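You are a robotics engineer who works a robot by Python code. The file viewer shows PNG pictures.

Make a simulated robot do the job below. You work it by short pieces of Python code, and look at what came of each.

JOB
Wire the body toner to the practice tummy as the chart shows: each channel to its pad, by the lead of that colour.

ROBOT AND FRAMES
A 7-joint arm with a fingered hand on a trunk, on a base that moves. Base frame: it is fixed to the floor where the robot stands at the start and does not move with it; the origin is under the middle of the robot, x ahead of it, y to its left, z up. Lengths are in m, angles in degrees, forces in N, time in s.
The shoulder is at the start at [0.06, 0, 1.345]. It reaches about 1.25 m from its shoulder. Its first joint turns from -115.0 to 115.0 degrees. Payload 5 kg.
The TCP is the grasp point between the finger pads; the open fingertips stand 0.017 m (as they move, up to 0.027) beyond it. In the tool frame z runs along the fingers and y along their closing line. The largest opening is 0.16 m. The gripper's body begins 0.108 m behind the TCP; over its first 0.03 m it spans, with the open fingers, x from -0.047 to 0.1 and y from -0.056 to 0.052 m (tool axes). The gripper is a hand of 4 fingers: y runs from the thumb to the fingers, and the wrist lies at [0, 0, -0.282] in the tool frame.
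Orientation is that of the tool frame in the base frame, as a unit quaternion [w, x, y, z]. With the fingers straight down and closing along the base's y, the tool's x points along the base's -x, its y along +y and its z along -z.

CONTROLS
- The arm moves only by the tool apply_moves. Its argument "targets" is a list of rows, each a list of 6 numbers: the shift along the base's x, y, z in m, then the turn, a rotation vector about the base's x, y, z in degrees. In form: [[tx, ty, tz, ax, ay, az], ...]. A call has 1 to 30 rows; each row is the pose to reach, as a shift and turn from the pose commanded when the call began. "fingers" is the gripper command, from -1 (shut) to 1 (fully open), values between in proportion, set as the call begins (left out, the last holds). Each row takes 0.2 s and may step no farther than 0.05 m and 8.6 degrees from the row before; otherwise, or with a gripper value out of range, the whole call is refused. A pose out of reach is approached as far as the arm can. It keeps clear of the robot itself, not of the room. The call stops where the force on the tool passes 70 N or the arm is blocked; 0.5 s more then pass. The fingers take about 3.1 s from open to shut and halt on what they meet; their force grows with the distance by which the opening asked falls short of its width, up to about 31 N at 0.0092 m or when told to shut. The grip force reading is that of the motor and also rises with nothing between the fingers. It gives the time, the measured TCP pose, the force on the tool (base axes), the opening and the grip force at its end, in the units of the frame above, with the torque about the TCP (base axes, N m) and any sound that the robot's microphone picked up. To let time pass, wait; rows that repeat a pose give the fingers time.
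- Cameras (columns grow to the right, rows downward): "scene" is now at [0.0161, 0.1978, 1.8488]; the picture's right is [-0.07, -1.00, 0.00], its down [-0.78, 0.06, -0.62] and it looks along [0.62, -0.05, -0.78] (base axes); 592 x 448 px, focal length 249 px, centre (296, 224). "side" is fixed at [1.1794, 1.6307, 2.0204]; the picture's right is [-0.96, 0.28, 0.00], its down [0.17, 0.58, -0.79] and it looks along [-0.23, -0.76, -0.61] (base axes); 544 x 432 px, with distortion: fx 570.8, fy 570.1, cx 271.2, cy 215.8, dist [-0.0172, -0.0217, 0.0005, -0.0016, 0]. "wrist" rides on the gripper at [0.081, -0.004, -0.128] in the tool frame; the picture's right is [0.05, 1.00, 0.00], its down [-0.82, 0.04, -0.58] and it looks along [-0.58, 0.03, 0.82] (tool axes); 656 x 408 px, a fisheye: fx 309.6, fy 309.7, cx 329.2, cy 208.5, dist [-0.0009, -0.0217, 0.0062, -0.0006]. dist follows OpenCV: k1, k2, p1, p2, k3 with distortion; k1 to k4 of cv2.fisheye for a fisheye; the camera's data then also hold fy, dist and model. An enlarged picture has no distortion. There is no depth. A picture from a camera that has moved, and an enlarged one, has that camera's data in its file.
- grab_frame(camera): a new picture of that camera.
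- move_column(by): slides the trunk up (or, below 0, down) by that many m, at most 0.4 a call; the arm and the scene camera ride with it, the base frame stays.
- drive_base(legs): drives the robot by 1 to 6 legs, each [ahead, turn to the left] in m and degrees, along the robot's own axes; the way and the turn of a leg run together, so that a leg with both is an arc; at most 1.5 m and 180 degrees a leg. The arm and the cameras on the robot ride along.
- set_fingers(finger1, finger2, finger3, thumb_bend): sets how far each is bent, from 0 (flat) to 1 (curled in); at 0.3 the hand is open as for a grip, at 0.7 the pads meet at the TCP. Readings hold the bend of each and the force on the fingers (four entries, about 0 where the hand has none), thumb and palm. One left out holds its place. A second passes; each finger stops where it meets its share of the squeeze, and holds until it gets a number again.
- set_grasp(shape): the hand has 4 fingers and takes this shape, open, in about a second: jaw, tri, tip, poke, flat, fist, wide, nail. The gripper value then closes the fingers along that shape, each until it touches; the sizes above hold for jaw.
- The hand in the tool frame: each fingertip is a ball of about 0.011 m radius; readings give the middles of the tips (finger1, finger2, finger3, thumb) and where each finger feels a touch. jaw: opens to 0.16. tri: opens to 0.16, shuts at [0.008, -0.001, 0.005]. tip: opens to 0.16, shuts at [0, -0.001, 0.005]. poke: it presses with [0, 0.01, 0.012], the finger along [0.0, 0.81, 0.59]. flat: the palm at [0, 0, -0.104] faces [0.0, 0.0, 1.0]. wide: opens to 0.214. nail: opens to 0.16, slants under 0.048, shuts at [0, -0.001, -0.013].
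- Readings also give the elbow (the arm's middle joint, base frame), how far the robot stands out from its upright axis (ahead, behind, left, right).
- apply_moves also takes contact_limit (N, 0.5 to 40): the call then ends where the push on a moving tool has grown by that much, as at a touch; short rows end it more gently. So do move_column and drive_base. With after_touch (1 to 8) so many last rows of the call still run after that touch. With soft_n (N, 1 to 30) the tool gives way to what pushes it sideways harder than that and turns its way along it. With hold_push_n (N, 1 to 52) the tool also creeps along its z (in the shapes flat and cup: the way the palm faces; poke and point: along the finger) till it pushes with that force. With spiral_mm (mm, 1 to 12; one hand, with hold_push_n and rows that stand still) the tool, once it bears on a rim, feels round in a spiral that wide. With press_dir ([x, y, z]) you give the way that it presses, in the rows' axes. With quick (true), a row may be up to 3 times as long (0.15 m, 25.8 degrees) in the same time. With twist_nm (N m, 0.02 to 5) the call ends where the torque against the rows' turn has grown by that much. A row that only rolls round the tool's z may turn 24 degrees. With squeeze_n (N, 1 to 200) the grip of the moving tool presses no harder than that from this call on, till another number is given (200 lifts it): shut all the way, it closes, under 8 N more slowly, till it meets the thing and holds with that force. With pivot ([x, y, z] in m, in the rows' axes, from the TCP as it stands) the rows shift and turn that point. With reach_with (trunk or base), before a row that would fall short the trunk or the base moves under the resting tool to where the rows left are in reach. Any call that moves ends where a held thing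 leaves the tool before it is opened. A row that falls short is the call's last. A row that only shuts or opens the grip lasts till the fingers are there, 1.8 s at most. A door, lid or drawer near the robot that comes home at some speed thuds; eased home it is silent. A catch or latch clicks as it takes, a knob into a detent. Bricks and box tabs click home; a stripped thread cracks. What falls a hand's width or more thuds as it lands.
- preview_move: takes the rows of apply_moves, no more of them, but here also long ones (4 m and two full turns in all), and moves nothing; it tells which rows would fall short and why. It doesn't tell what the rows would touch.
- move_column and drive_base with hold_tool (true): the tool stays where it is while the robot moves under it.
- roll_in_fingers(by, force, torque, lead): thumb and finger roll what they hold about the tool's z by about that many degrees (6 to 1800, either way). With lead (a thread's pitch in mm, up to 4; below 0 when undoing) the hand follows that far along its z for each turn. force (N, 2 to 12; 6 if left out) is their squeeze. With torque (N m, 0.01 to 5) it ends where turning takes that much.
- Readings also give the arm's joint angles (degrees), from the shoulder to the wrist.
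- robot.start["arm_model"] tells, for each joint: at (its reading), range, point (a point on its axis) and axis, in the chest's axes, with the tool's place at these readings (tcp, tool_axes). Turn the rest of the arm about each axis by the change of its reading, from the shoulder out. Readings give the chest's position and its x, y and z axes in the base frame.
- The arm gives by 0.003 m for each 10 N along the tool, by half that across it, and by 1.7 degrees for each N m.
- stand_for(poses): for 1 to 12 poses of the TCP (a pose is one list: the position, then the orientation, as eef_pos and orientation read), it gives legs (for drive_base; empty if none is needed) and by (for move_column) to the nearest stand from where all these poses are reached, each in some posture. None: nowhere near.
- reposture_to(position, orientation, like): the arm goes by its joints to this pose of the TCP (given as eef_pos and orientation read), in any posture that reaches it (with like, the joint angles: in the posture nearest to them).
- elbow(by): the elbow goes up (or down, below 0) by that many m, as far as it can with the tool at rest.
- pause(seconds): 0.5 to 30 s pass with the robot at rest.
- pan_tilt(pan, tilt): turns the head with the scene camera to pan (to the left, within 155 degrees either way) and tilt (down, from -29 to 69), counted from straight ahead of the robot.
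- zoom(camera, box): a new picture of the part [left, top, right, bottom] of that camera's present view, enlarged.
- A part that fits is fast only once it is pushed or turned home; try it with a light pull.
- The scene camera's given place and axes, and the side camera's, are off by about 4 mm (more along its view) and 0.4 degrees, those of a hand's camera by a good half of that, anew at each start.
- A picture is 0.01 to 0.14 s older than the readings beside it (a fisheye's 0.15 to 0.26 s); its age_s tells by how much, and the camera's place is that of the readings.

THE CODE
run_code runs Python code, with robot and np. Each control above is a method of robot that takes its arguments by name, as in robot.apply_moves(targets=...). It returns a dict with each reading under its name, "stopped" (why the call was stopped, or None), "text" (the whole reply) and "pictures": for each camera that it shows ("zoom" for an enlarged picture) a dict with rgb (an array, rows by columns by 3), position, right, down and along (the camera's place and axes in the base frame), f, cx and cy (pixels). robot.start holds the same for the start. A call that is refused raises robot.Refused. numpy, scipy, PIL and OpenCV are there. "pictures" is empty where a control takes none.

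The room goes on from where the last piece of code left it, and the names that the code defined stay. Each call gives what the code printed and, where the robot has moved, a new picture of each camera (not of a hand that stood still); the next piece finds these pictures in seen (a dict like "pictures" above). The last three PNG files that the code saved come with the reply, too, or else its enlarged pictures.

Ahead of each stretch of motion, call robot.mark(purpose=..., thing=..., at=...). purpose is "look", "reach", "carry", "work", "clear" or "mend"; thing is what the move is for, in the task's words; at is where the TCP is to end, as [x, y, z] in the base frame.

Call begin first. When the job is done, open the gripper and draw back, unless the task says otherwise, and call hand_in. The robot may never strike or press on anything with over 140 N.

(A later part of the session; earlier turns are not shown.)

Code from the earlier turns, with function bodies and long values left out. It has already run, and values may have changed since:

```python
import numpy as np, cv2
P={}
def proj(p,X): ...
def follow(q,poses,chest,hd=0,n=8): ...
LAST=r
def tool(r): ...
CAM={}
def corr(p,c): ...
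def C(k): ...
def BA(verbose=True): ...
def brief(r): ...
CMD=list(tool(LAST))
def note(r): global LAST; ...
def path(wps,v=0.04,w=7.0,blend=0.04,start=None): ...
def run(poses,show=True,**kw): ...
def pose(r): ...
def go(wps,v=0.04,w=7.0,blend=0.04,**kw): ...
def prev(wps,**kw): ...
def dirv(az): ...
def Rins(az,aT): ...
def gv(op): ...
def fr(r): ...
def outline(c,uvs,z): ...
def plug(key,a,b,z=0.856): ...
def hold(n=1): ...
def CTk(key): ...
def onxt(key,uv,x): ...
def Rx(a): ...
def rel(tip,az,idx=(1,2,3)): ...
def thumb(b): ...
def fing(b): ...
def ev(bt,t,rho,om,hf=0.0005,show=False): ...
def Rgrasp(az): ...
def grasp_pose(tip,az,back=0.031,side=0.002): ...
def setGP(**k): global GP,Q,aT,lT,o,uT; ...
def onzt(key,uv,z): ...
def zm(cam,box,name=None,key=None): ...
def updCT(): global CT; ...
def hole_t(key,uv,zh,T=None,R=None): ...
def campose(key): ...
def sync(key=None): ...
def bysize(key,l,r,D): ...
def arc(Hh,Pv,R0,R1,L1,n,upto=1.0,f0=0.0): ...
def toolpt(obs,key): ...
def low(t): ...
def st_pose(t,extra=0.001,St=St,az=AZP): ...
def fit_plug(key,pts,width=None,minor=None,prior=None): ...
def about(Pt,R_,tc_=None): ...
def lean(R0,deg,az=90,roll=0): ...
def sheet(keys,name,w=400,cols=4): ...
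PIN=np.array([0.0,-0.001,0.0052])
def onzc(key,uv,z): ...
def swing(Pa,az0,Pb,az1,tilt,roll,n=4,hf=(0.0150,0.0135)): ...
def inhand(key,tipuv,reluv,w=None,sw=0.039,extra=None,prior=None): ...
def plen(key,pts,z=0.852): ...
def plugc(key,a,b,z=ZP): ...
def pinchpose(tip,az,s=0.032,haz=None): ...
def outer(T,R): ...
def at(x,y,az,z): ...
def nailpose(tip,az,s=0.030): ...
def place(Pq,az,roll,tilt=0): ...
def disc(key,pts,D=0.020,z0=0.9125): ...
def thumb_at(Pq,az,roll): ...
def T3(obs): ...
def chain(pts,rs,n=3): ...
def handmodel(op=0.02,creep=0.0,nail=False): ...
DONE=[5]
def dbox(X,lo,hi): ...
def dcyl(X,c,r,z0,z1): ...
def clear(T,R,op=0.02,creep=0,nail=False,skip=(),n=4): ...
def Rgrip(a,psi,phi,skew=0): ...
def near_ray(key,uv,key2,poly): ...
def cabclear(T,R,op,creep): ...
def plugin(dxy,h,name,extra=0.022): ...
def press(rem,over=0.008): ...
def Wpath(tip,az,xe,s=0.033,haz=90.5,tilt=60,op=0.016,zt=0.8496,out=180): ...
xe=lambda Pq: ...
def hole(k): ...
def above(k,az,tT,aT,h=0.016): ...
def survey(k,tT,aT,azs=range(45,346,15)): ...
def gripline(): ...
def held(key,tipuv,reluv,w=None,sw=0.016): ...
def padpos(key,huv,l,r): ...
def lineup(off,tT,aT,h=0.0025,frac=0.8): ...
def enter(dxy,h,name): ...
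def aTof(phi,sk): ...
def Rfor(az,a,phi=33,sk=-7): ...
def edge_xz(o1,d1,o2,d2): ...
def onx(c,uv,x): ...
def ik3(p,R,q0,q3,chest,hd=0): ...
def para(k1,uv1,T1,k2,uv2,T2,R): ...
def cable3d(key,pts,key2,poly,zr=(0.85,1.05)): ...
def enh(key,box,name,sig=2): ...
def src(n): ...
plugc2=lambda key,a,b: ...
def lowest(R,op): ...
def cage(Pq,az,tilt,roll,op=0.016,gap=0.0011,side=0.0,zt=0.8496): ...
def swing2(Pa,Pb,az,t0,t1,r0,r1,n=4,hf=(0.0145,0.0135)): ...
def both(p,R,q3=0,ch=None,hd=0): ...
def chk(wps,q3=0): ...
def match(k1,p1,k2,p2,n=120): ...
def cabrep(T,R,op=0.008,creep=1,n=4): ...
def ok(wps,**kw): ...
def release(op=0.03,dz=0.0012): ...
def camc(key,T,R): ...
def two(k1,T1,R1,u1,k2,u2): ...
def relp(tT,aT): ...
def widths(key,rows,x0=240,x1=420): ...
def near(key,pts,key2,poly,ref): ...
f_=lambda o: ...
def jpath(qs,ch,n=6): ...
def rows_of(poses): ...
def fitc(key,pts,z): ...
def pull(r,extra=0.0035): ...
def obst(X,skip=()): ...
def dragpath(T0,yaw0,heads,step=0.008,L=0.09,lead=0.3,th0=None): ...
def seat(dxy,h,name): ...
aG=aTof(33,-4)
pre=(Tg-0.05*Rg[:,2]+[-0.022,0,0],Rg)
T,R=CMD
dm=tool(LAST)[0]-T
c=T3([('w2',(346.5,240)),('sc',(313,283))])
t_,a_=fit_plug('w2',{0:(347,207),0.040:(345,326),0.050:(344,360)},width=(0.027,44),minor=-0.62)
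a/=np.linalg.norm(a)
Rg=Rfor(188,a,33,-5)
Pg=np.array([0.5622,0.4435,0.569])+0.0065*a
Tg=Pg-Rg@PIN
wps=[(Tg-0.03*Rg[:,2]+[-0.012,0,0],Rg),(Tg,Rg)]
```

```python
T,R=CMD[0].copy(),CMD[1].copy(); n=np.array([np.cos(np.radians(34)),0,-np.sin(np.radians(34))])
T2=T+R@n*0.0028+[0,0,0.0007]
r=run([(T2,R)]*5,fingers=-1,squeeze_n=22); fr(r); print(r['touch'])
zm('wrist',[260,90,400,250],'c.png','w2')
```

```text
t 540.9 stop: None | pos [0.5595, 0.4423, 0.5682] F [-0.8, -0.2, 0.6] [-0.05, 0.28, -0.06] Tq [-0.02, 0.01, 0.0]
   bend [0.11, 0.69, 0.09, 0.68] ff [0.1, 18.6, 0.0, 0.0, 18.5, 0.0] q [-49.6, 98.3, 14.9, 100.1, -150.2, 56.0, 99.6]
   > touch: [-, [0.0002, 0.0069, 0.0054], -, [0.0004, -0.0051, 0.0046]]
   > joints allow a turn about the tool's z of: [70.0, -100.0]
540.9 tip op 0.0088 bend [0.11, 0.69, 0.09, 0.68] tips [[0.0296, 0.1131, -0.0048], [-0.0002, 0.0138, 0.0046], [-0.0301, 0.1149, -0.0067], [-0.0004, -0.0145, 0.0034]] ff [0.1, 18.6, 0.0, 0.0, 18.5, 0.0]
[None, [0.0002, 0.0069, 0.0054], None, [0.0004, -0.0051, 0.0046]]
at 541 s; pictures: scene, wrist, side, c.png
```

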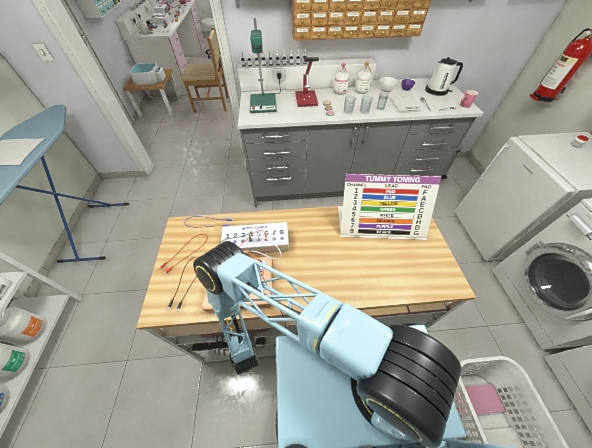

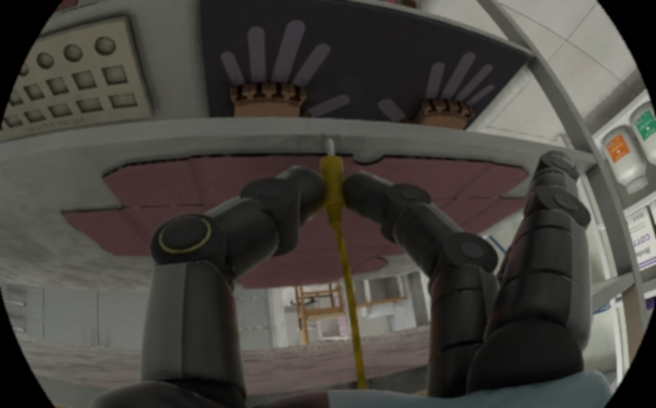

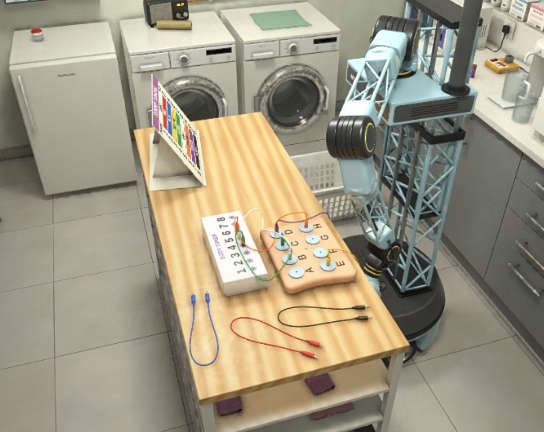

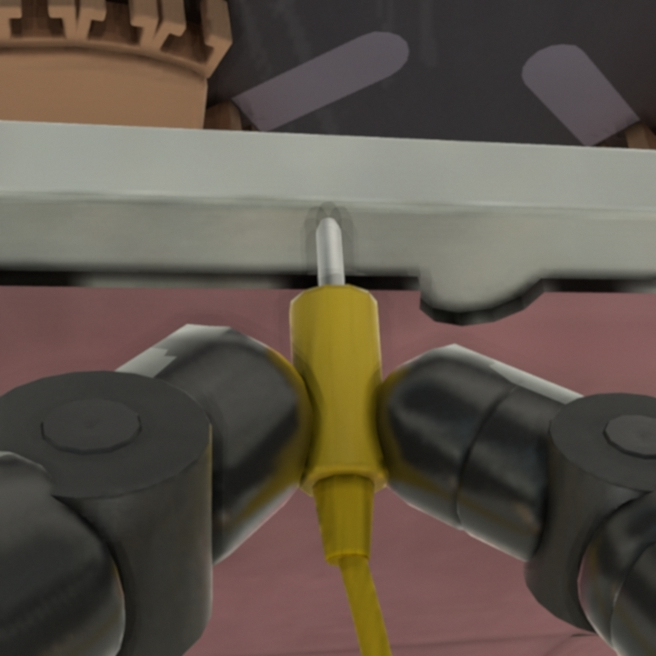

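```python
tT,aT=held('w2',(328,217),(347,560),w=88,sw=0.018)
T,R=CMD[0].copy(),CMD[1].copy()
aI=aTof(35,-4)
for az in (55,62,70,80): print(az,clear(*above(3,az,tT,aI,-0.0145),0.008,1,n=3),cabrep(*above(3,az,tT,aI,-0.0145),n=3))
hv=above(3,65,tT,aI,0.035)
wps=[(np.array([0.51,0.435,0.585]),Rins(186,aI)),(np.array([0.485,0.42,0.86]),Rins(178,aI)),(np.array([0.56,0.385,1.07]),Rins(155,aTof(25,0))),(np.array([0.76,0.36,1.15]),Rins(105,aTof(28,0))),(hv[0]+[-0.005,0,0.06],Rins(70,aI)),hv]
chk(wps,10); print(min(clear(p,R_,0.008,1,n=1)[0] for p,R_ in path(wps)[2:]))
if ok(wps):
    robot.mark(purpose='carry',thing='yellow plug to socket 3',at=[float(x) for x in above(3,65,tT,aI,0.003)[0]])
    r=go(wps,v=0.03,w=6,blend=0.025); fr(r)
    zm('wrist',[230,40,430,260],'c.png','w2')
    zm('scene',[190,200,310,320],'a.png','sc')
    zm('side',[205,185,355,305],'b.png','dt')
```

```text
tip [ 0.0175 -0.0016  0.0304] phi 34.3 skew -4.4 s 30.3 res [0.1 0.1] G [0.0006 0.0009 0.0055]
55 [(-6.6, 'f1', 'toner'), (1.7, 'th', 'toner'), (3.9, 'f2', 'toner')] [(-8, 'f2', 'g'), (-1, 'th', 'o'), (5, 'f2', 'o')]
62 [(-6.5, 'f1', 'toner'), (1.7, 'th', 'toner'), (3.9, 'f2', 'toner')] [(-7, 'f2', 'g'), (-3, 'th', 'o'), (7, 'f2', 'o')]
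70 [(-6.2, 'f1', 'toner'), (1.7, 'th', 'toner'), (3.9, 'f2', 'toner')] [(-8, 'f2', 'g'), (-5, 'th', 'o'), (9, 'f2', 'o')]
80 [(-6.4, 'f1', 'toner'), (1.7, 'th', 'toner'), (3.9, 'f2', 'toner')] [(-9, 'f2', 'g'), (-6, 'th', 'o'), (11, 'f2', 'o')]
[0.51 0.44 0.58] [[-65, 96, 10, 102, 45, -55, -74], [-65, 96, 10, 102, -135, 55, 106]]
[0.48 0.42 0.86] [[-72, 63, 10, 130, 62, -49, -71], [-72, 63, 10, 130, -118, 49, 109]]
[0.56 0.38 1.07] [[-58, 32, 10, 132, -63, 34, 61], [-58, 32, 10, 132, 117, -34, -119]]
[0.76 0.36 1.15] [[-39, 38, 10, 102, -34, 61, 55], [-39, 38, 10, 102, 146, -61, -125]]
[0.88 0.4  1.04] [[-35, 65, 10, 65, -29, 83, 73], [-35, 65, 10, 65, 151, -83, -107]]
[0.89 0.4  0.98] [[-35, 71, 10, 60, -28, 83, 76], [-35, 71, 10, 60, 152, -82, -104]]
(20.9, 'f2', 'plug4')
every row is in reach
t 549.4 stop: None | pos [0.8891, 0.3954, 0.9847] F [0.1, -1.1, -0.7]  Tq [0.01, 0.0, -0.01]
   bend [0.26, 0.69, 0.18, 0.68] ff [0.1, 19.2, 0.0, 0.0, 19.2, 0.0] q [-28.0, 72.9, 25.1, 59.7, -41.4, 87.0, 82.3]
   > touch: [-, [-0.0003, 0.0071, 0.0053], -, [0.0002, -0.0048, 0.0041]]
   > joints allow a turn about the tool's z of: [130.0, -260.0]
549.4 tip op 0.0088 bend [0.26, 0.69, 0.18, 0.68] tips [[0.0297, 0.0949, 0.0043], [-0.0002, 0.0138, 0.0046], [-0.0293, 0.103, 0.0019], [-0.0004, -0.0145, 0.0034]] ff [0.1, 19.2, 0.0, 0.0, 19.2, 0.0]
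at 549 s; pictures: scene, wrist, side, c.png, a.png, b.png
```

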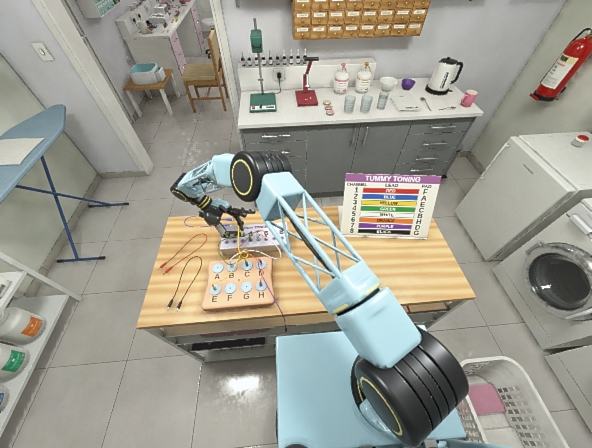

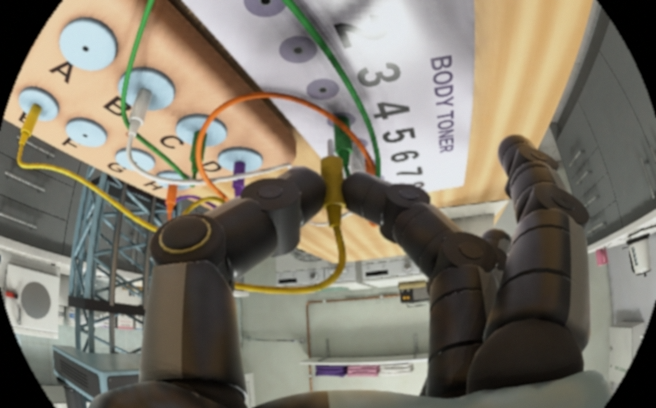

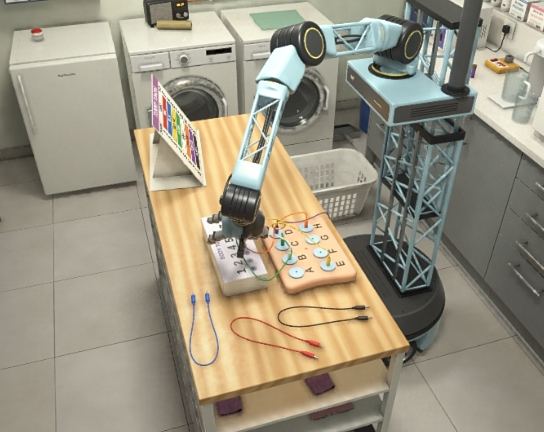

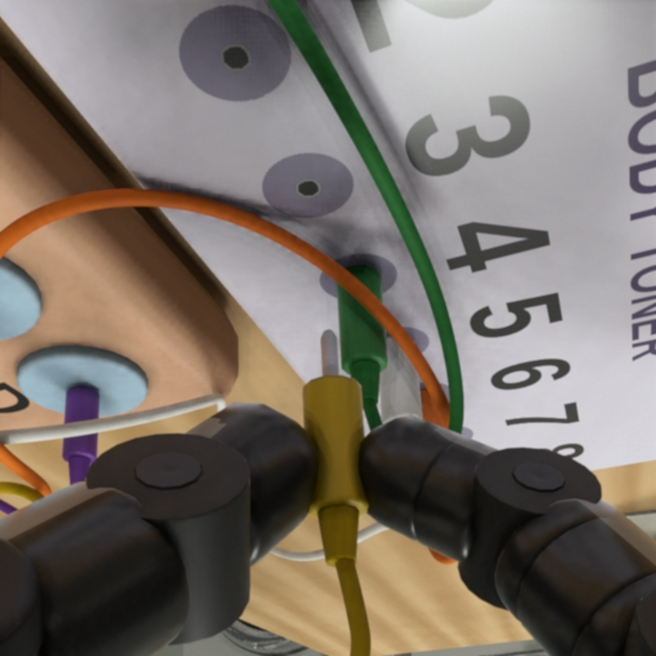

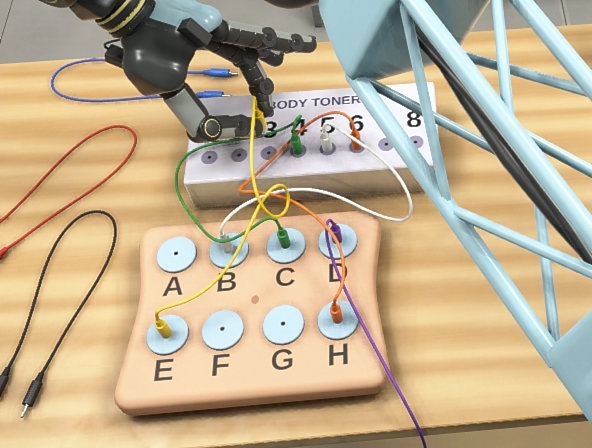

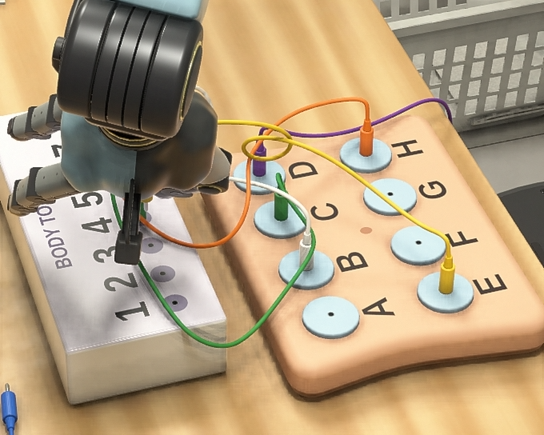

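```python
tT,aT=held('w2',(329,329),(341,561),w=59,sw=0.018)
T,R=CMD; tw=T+R@tT
c3,e=disc('w2',[(263,187),(353,184),(307,153),(309,217)]); print(c3,e,onzc('w2',(308,188),0.9135))
c2,e=disc('w2',[(179,53),(233,5),(237,101),(290,58)]); print(c2,e,onzc('w2',(235,57),0.9135))
print(np.linalg.norm(onzc('w2',(308,188),0.9135)-onzc('w2',(235,57),0.9135)),tw,R@aT)
H3=onzc('w2',(308,188),0.9135)
print('orange',[np.round((onzc('w2',uv,0.9135+h)-H3)*1e3).tolist() for uv,h in (((150,198),.004),((220,210),.005),((280,237),.007),((330,267),.011),((380,310),.019))])
r=lineup(tw-H3,tT,aT,h=0.0045,frac=0.8)
zm('wrist',[270,80,390,240],'c.png','w2')
zm('wrist',[295,100,360,165],'b.png','w3')
```

```text
tip [ 0.0173 -0.0013  0.0307] phi 34.2 skew -4.2 s 31.0 res [0.2 0.7] G [0.0001 0.0012 0.0051]
[0.8843 0.3919 0.9105] [ 0.04  0.04 -0.04 -0.04] [0.8853 0.3947 0.9135]
[0.8844 0.4294 0.912 ] [-0.  0.  0. -0.] [0.8849 0.4305 0.9135]
0.03571848519551641 [0.8877 0.392  0.9481] [-0.0077 -0.0117 -0.9999]
orange [[-31.0, 14.0, 4.0], [-18.0, 6.0, 5.0], [-9.0, -4.0, 7.0], [-0.0, -14.0, 11.0], [8.0, -23.0, 19.0]]
t 551.1 stop: None | pos [0.8868, 0.3961, 0.9525] F [0.1, 0.3, -0.4]  Tq [0.03, 0.01, -0.01]
   bend [0.27, 0.69, 0.15, 0.68] ff [0.0, 21.2, 0.1, 0.0, 21.2, 0.0] q [-27.9, 75.6, 25.8, 58.7, -42.3, 85.6, 83.5]
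   > touch: [-, [0.0002, 0.0075, 0.0058], -, [-0.0004, -0.0055, 0.0044]]
   > joints allow a turn about the tool's z of: [130.0, -260.0]
at 551 s; pictures: scene, wrist, side, c.png, b.png
```

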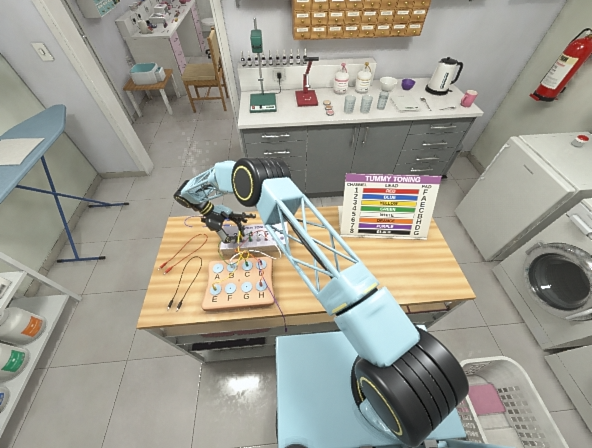

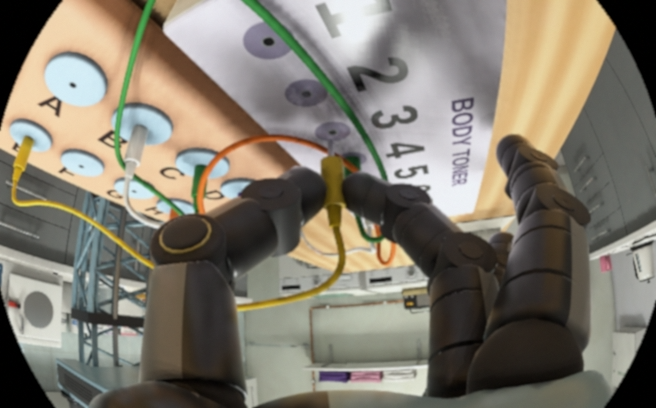

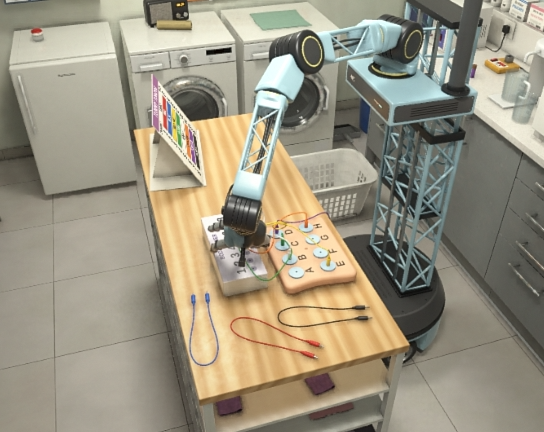

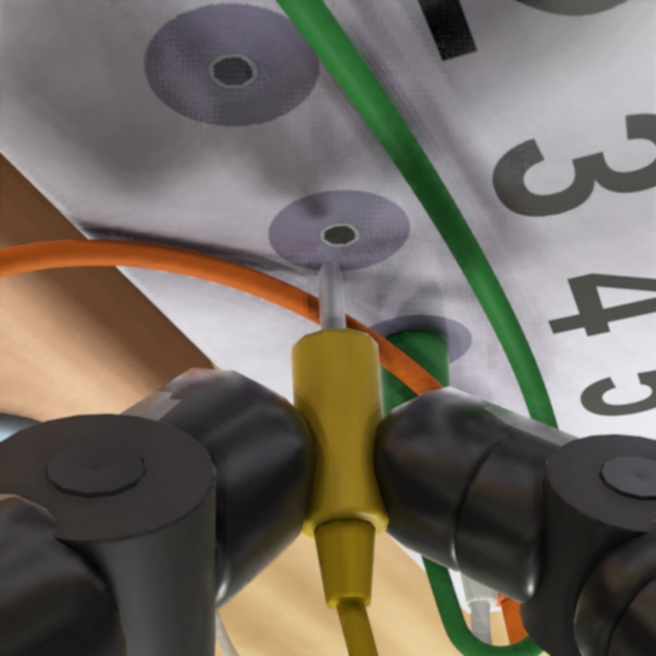

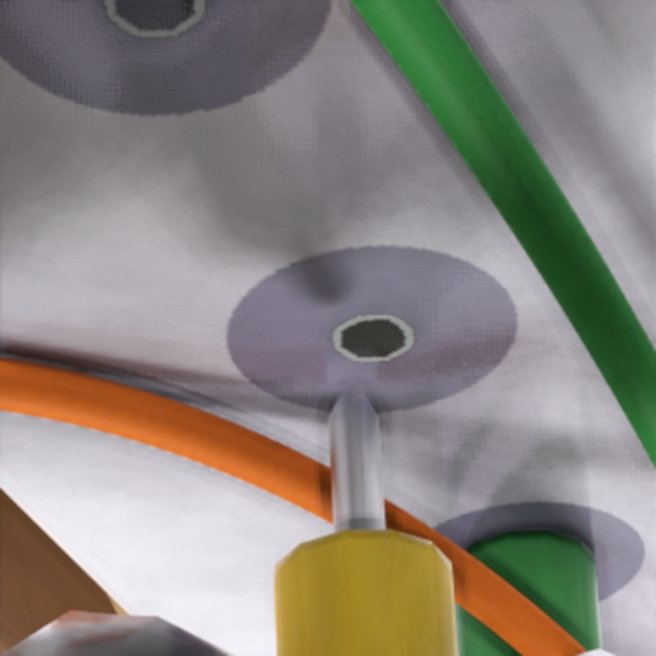

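```python
tT,aT=held('w2',(330,262),(347,602),w=86,sw=0.018)
T,R=CMD; tw=T+R@tT
c3,e=disc('w3',[(228,338),(517,325),(385,246),(355,412),(270,277),(470,270),(470,385),(265,385)]); print(c3,e,(tw-c3)*1e3)
print((tw-onzc('w3',(373,338),0.9135))*1e3,np.linalg.norm(onzc('w2',(340,235),0.9135)-onzc('w2',(234,71),0.9135)))
def mirror(key,uv,uvr,z):
    best=None
    for h in np.arange(0.001,0.04,0.0002):
        X=onzc(key,uv,z+h); Xm=X.copy(); Xm[2]=z-h
        e=abs(proj(CTk(key),R.T@(Xm-T))[0][1]-uvr[1])
        if best is None or e<best[0]: best=(e,X)
    return best[1]
for uv,ur in (((100,398),(100,345)),((200,425),(200,355)),((300,475),(300,368)),((420,537),(420,375))):
    print(np.round((mirror('w3',uv,ur,c3[2])-c3)*1e3,1))
enh('w3',(250,200,450,450),'b.png',1.5)
```

```text
tip [ 0.0169 -0.0013  0.0311] phi 34.4 skew -4.1 s 30.6 res [0.3 1. ] G [-0.0001  0.001   0.0058]
[0.8856 0.3909 0.9111] [ 0.2   0.23  0.1  -0.   -0.   -0.34  0.01 -0.23] [-0.5349  3.3266  6.7779]
[-1.4673  0.4592  4.3958] 0.03582858563576646
[-19.6   3.4   2.2]
[-13.9  -1.6   3. ]
[-8.9 -8.4  4.6]
[ -2.2 -16.4   7.2]
at 551 s; pictures: b.png
```

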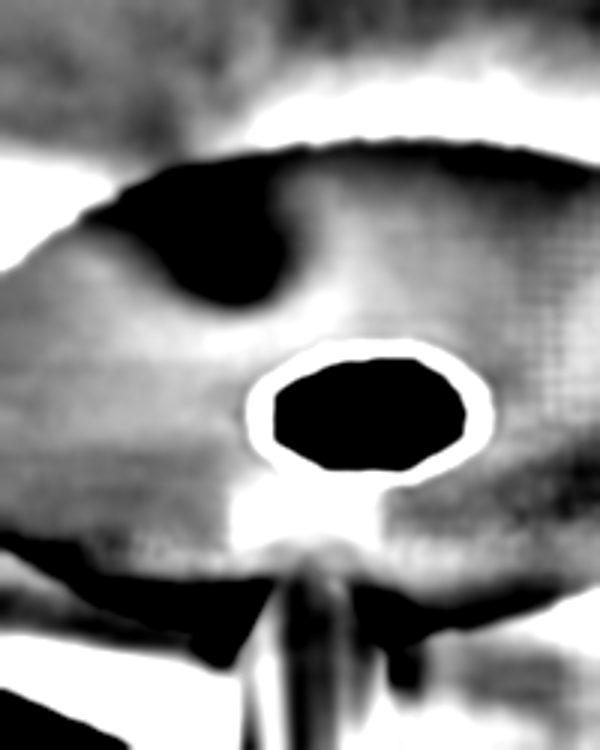

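```python
T,R=CMD[0].copy(),CMD[1].copy(); print((tool(LAST)[0]-T)*1e3)
T2=T+0.0015*dirv(335)+0.0012*dirv(245)-[0,0,0.0025]
robot.mark(purpose='work',thing='yellow plug into socket 3',at=[float(x) for x in T2-[0,0,0.017]])
r=run([((T+T2)/2,R),(T2,R)])
zm('wrist',[295,100,360,165],'c.png','w3')
enh('w3',(250,200,450,450),'b.png',1.5)
```

```text
[ 1.547  -1.9825 -0.6249]
t 551.8 stop: None | pos [0.8875, 0.3956, 0.9503] F [-0.4, 0.1, -0.2]  Tq [-0.02, -0.02, 0.01]
   bend [0.27, 0.69, 0.15, 0.68] ff [0.1, 21.3, 0.1, 0.0, 21.1, 0.0] q [-27.8, 75.7, 25.7, 58.7, -42.4, 85.4, 83.4]
   > touch: [-, [0.0006, 0.007, 0.0057], -, [0.0005, -0.0044, 0.0044]]
   > joints allow a turn about the tool's z of: [130.0, -260.0]
at 552 s; pictures: scene, wrist, side, c.png, b.png
```

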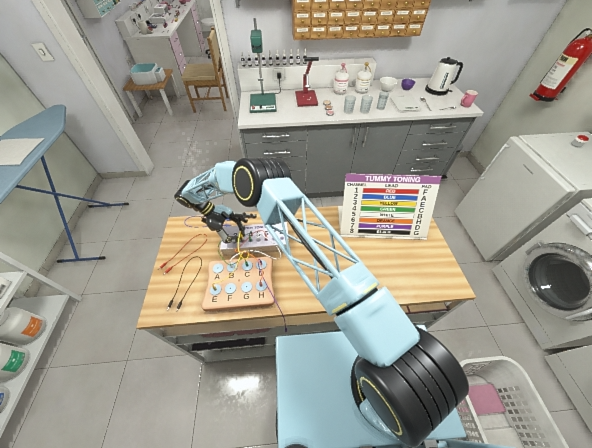

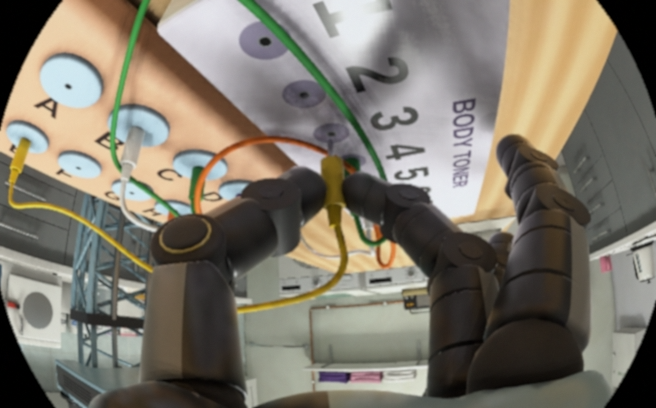

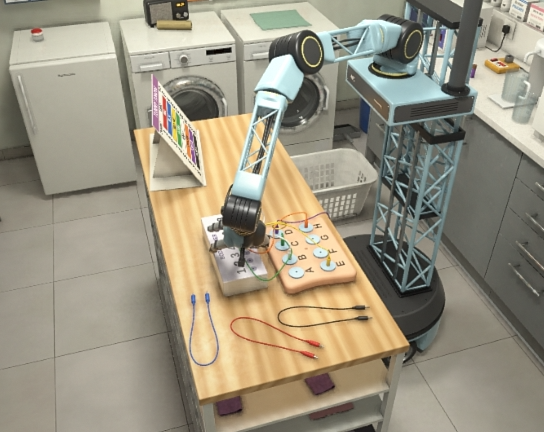

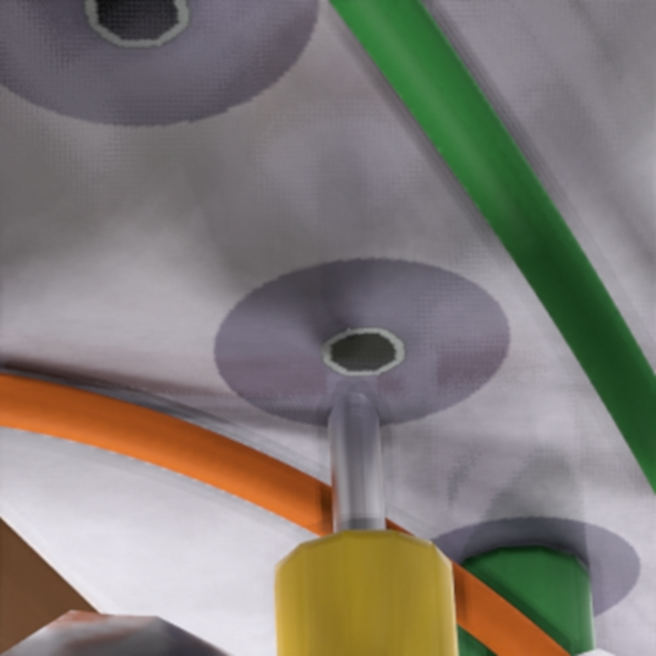

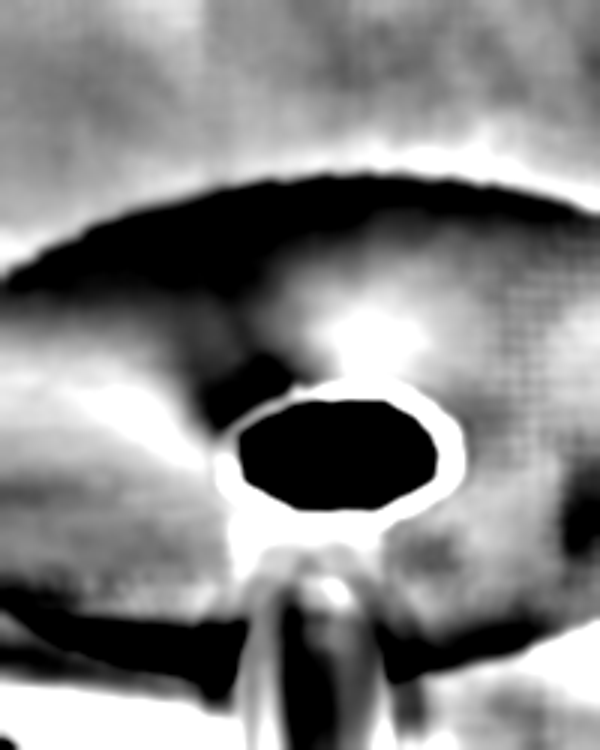

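```python
r,dep=enter((0.0009*dirv(335)+0.0005*dirv(65))[:2],0.0034,'yellow plug into socket 3')
zm('wrist',[270,80,390,240],'c.png','w2')
```

```text
t 552.9 stop: None | pos [0.8883, 0.3955, 0.9448] F [-0.7, 0.6, 1.9]  Tq [0.02, 0.06, -0.01]
   bend [0.27, 0.69, 0.15, 0.68] ff [0.1, 21.4, 0.0, 0.0, 22.6, 0.0] q [-27.9, 76.3, 25.5, 58.0, -42.4, 85.3, 83.2]
   > touch: [-, [0.0002, 0.0069, 0.0052], -, [0.0001, -0.0045, 0.0041]]
   > joints allow a turn about the tool's z of: [130.0, -260.0]
depth 4.0 mm [0.1, 21.4, 0.0, 0.0, 22.6, 0.0]
at 553 s; pictures: scene, wrist, side, c.png
```

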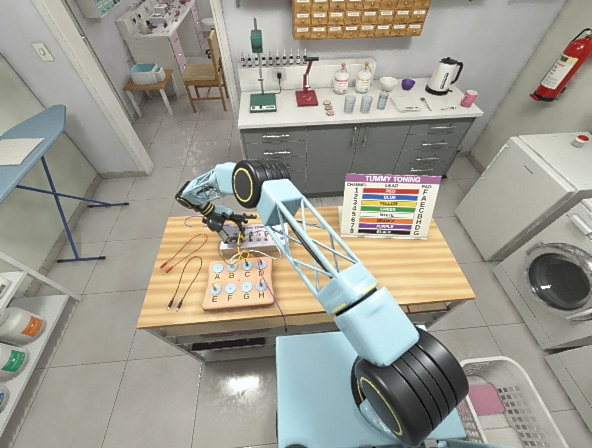

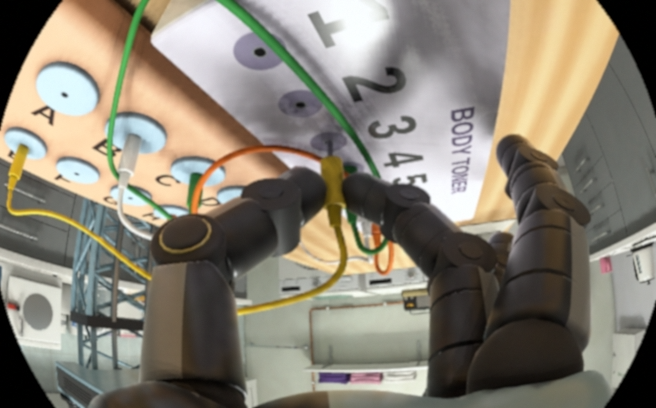

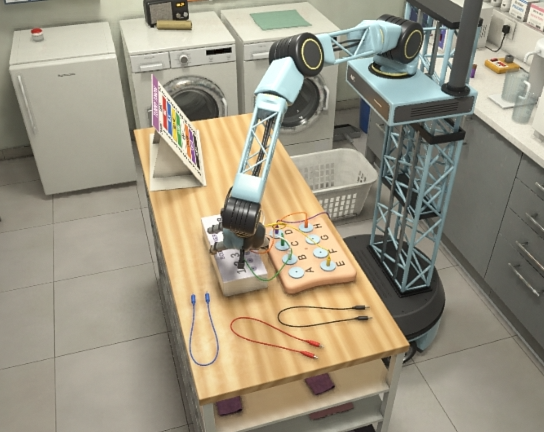

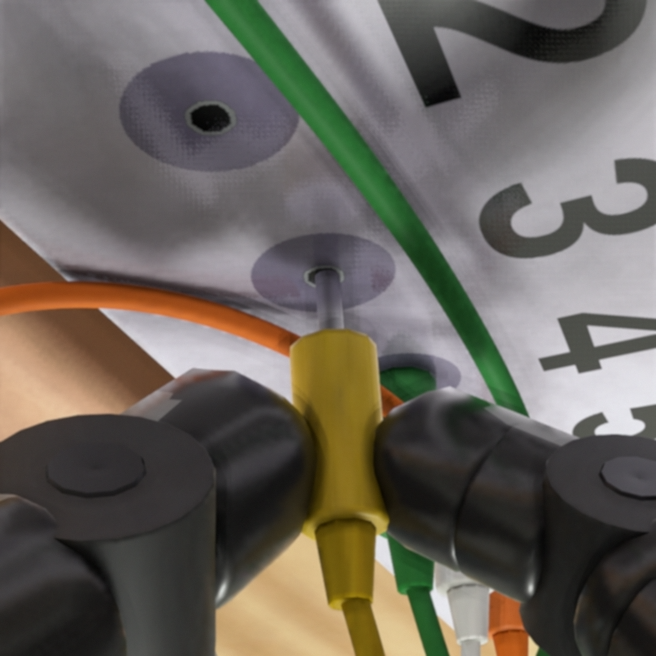

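```python
T,R=CMD[0].copy(),CMD[1].copy()
ds=[0.003,0.006,0.009,0.012,0.015,0.017,0.019]
r=run([(T-0.0005*dirv(335)-[0,0,d],R) for d in ds],contact_limit=24,squeeze_n=24); fr(r)
if 'snap' in r['text']:
    zm('wrist',[270,80,390,240],'b.png','w3')
    robot.mark(purpose='work',thing='yellow plug in socket 3: light pull',at=[float(x) for x in CMD[0]+[0,0,0.008]])
    r=pull(r,extra=0.003)
zm('wrist',[270,80,390,240],'c.png','w2')
```

```text
t 554.5 stop: None | pos [0.8875, 0.3957, 0.9324] F [-2.9, -1.3, 22.7]  Tq [-0.08, -0.26, -0.01]
   bend [0.27, 0.69, 0.15, 0.68] ff [3.0, 24.5, 0.0, 0.1, 26.1, 0.1] q [-28.5, 77.4, 24.9, 57.3, -42.5, 84.7, 83.6]
   > touch: [[0.0333, 0.0919, 0.0104], [0.0001, 0.0067, 0.0043], -, [-0.0007, -0.0049, 0.0043]]
   > joints allow a turn about the tool's z of: [130.0, -260.0]
   > heard: snap
554.5 tip op 0.0094 bend [0.27, 0.69, 0.15, 0.68] tips [[0.0296, 0.0953, 0.0042], [-0.0002, 0.0138, 0.0046], [-0.0298, 0.1086, -0.0014], [-0.0001, -0.0143, 0.0028]] ff [3.0, 24.5, 0.0, 0.1, 26.1, 0.1]
pull [-1.1, 0.2, -0.8] None []
at 555 s; pictures: scene, wrist, side, b.png, c.png
```

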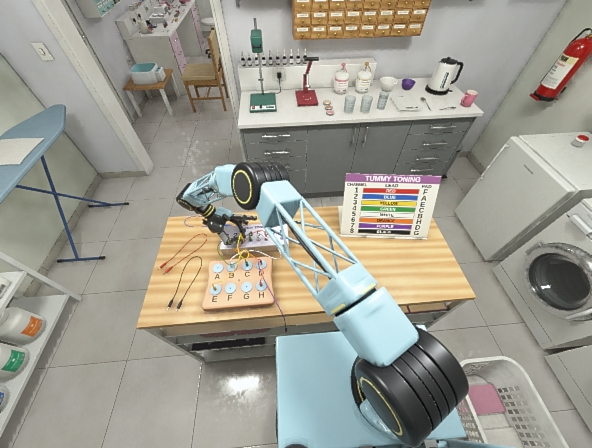

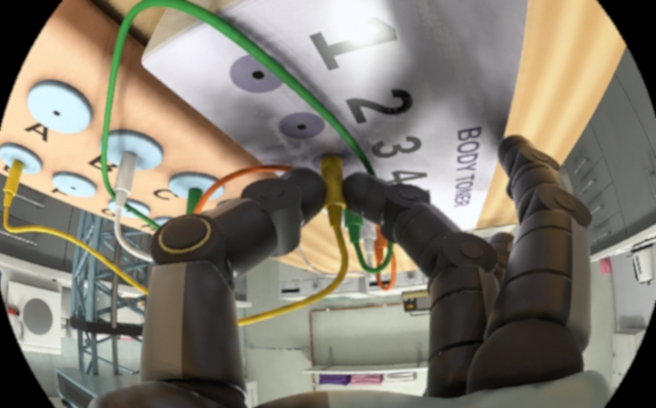

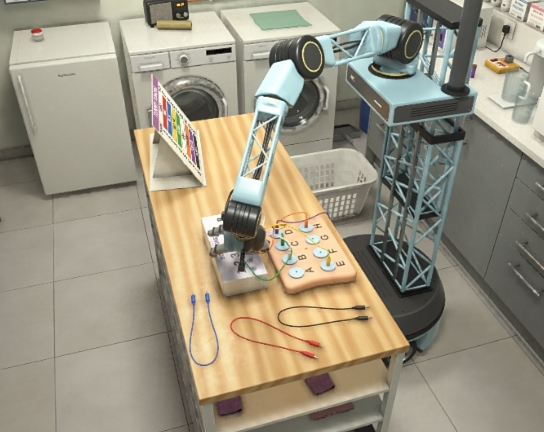

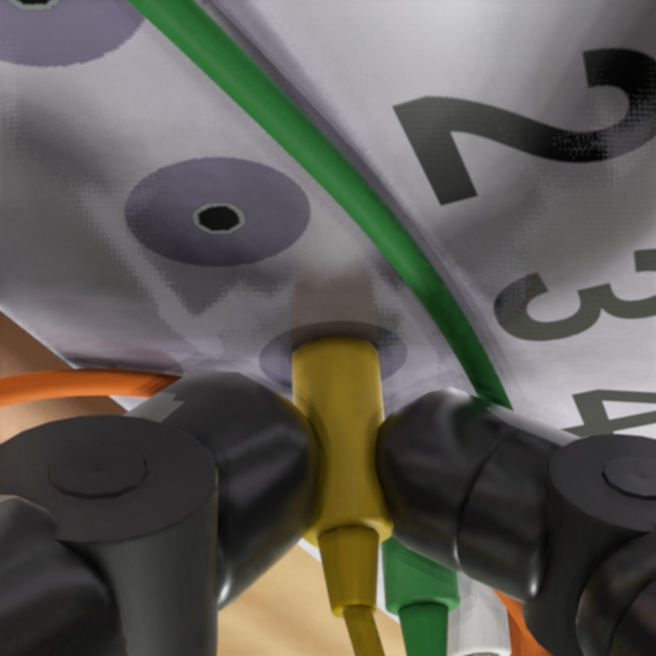

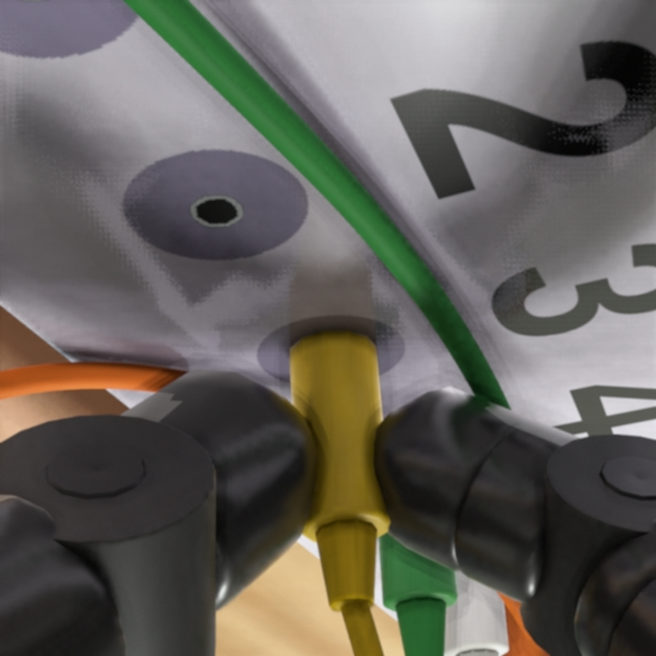

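```python
T,R=CMD[0].copy(),CMD[1].copy()
r=run([(T+[0,0,d],R) for d in (0.0016,0.0016)])
zm('wrist',[270,80,390,240],'c.png','w2')
zm('scene',[0,230,200,448],'a.png','sl')
zm('side',[330,170,544,432],'b.png','db')
```

```text
t 555.8 stop: None | pos [0.8875, 0.395, 0.935] F [-1.7, 1.9, -4.6]  Tq [0.03, 0.01, 0.0]
   bend [0.27, 0.69, 0.15, 0.68] ff [0.8, 20.5, 0.0, 0.0, 22.6, 0.0] q [-28.2, 76.9, 24.8, 57.8, -42.2, 84.5, 83.2]
   > touch: [[0.0342, 0.0908, 0.0118], [0.0, 0.0069, 0.0039], -, [0.0007, -0.0044, 0.0043]]
   > joints allow a turn about the tool's z of: [130.0, -260.0]
at 556 s; pictures: scene, wrist, side, c.png, a.png, b.png
```

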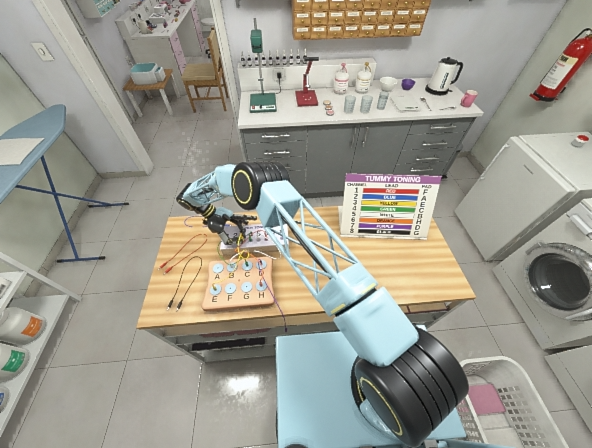

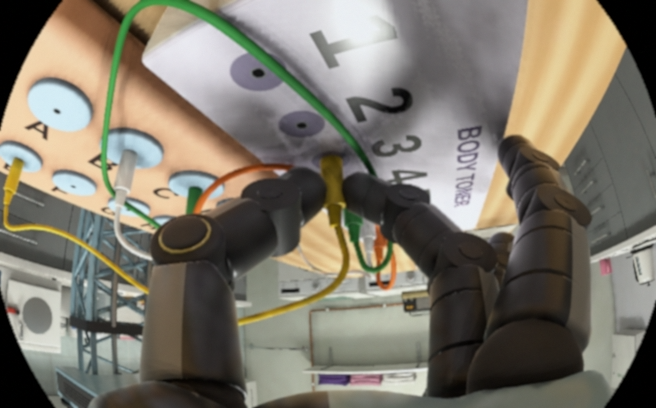

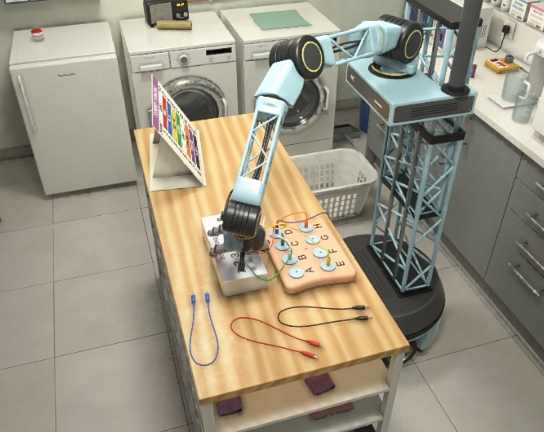

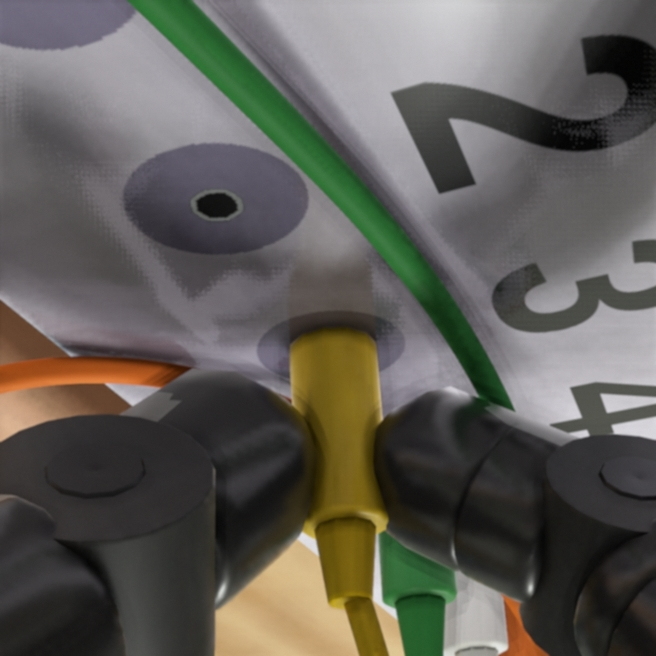

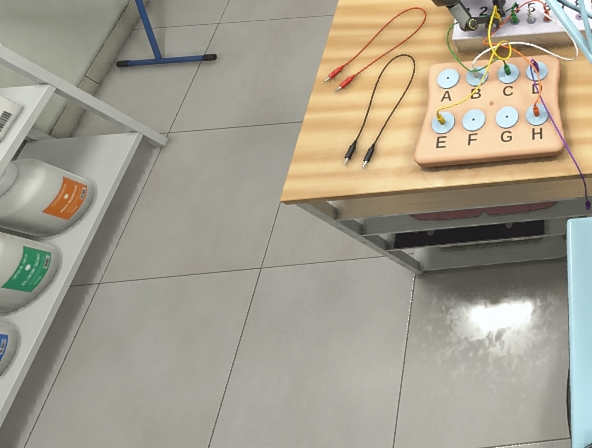

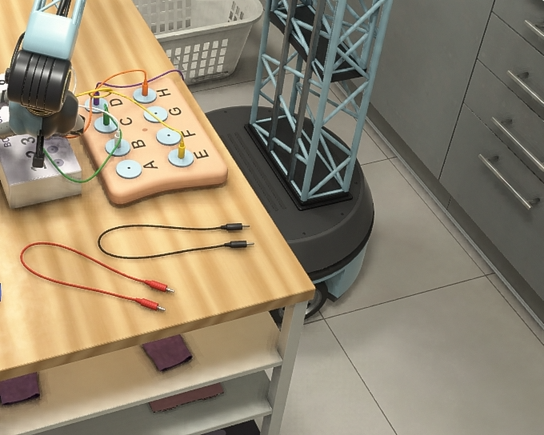

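```python
print(PIN, LAST['text'])
a=robot.grab_frame(camera='scene'); b=robot.grab_frame(camera='side')
from PIL import Image
Image.fromarray(a['pictures']['scene']['rgb']).resize((1184,896)).save('s1.png'); Image.fromarray(b['pictures']['side']['rgb']).resize((1088,864)).save('s2.png')
```

```text
[ 0.     -0.001   0.0052] clock: 555.8
eef_pos: [0.8875, 0.395, 0.935]
orientation: [0.194, 0.8, 0.521, -0.228]
wrist_force: [-1.7, 1.9, -4.6]
torque: [0.03, 0.01, 0.0]
opening: 0.0092
finger_force: 24.0
shape: tip
bend: [0.27, 0.69, 0.15, 0.68]
finger forces: [0.8, 20.5, 0.0, 0.0, 22.6, 0.0]
fingertips: [[0.0296, 0.0953, 0.0042], [-0.0002, 0.0138, 0.0046], [-0.0298, 0.1086, -0.0014], [-0.0001, -0.0143, 0.0028]]
touch: [[0.0342, 0.0908, 0.0118], [0.0, 0.0069, 0.0039], -, [0.0007, -0.0044, 0.0043]]
joint angles: [-28.2, 76.9, 24.8, 57.8, -42.2, 84.5, 83.2]
elbow: [0.6978, 0.247, 1.4271]
joints allow a turn about the tool's z of: [130.0, -260.0]
trunk travel left (down, up): [-0.708, 0.282]
robot x, y, heading: [0.2067, 0.0008, -0.3]
stands out: [0.793, 0.31, 0.62, 0.35]
chest position: [0.2088, 0.0007, 1.3525]
chest axes: [[1.0, -0.0028, -0.0002], [0.0028, 1.0, -0.0006], [0.0002, 0.0006, 1.0]]
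head pan, tilt: [-4.3, 51.7]
at 556 s; pictures: s1.png, s2.png
```

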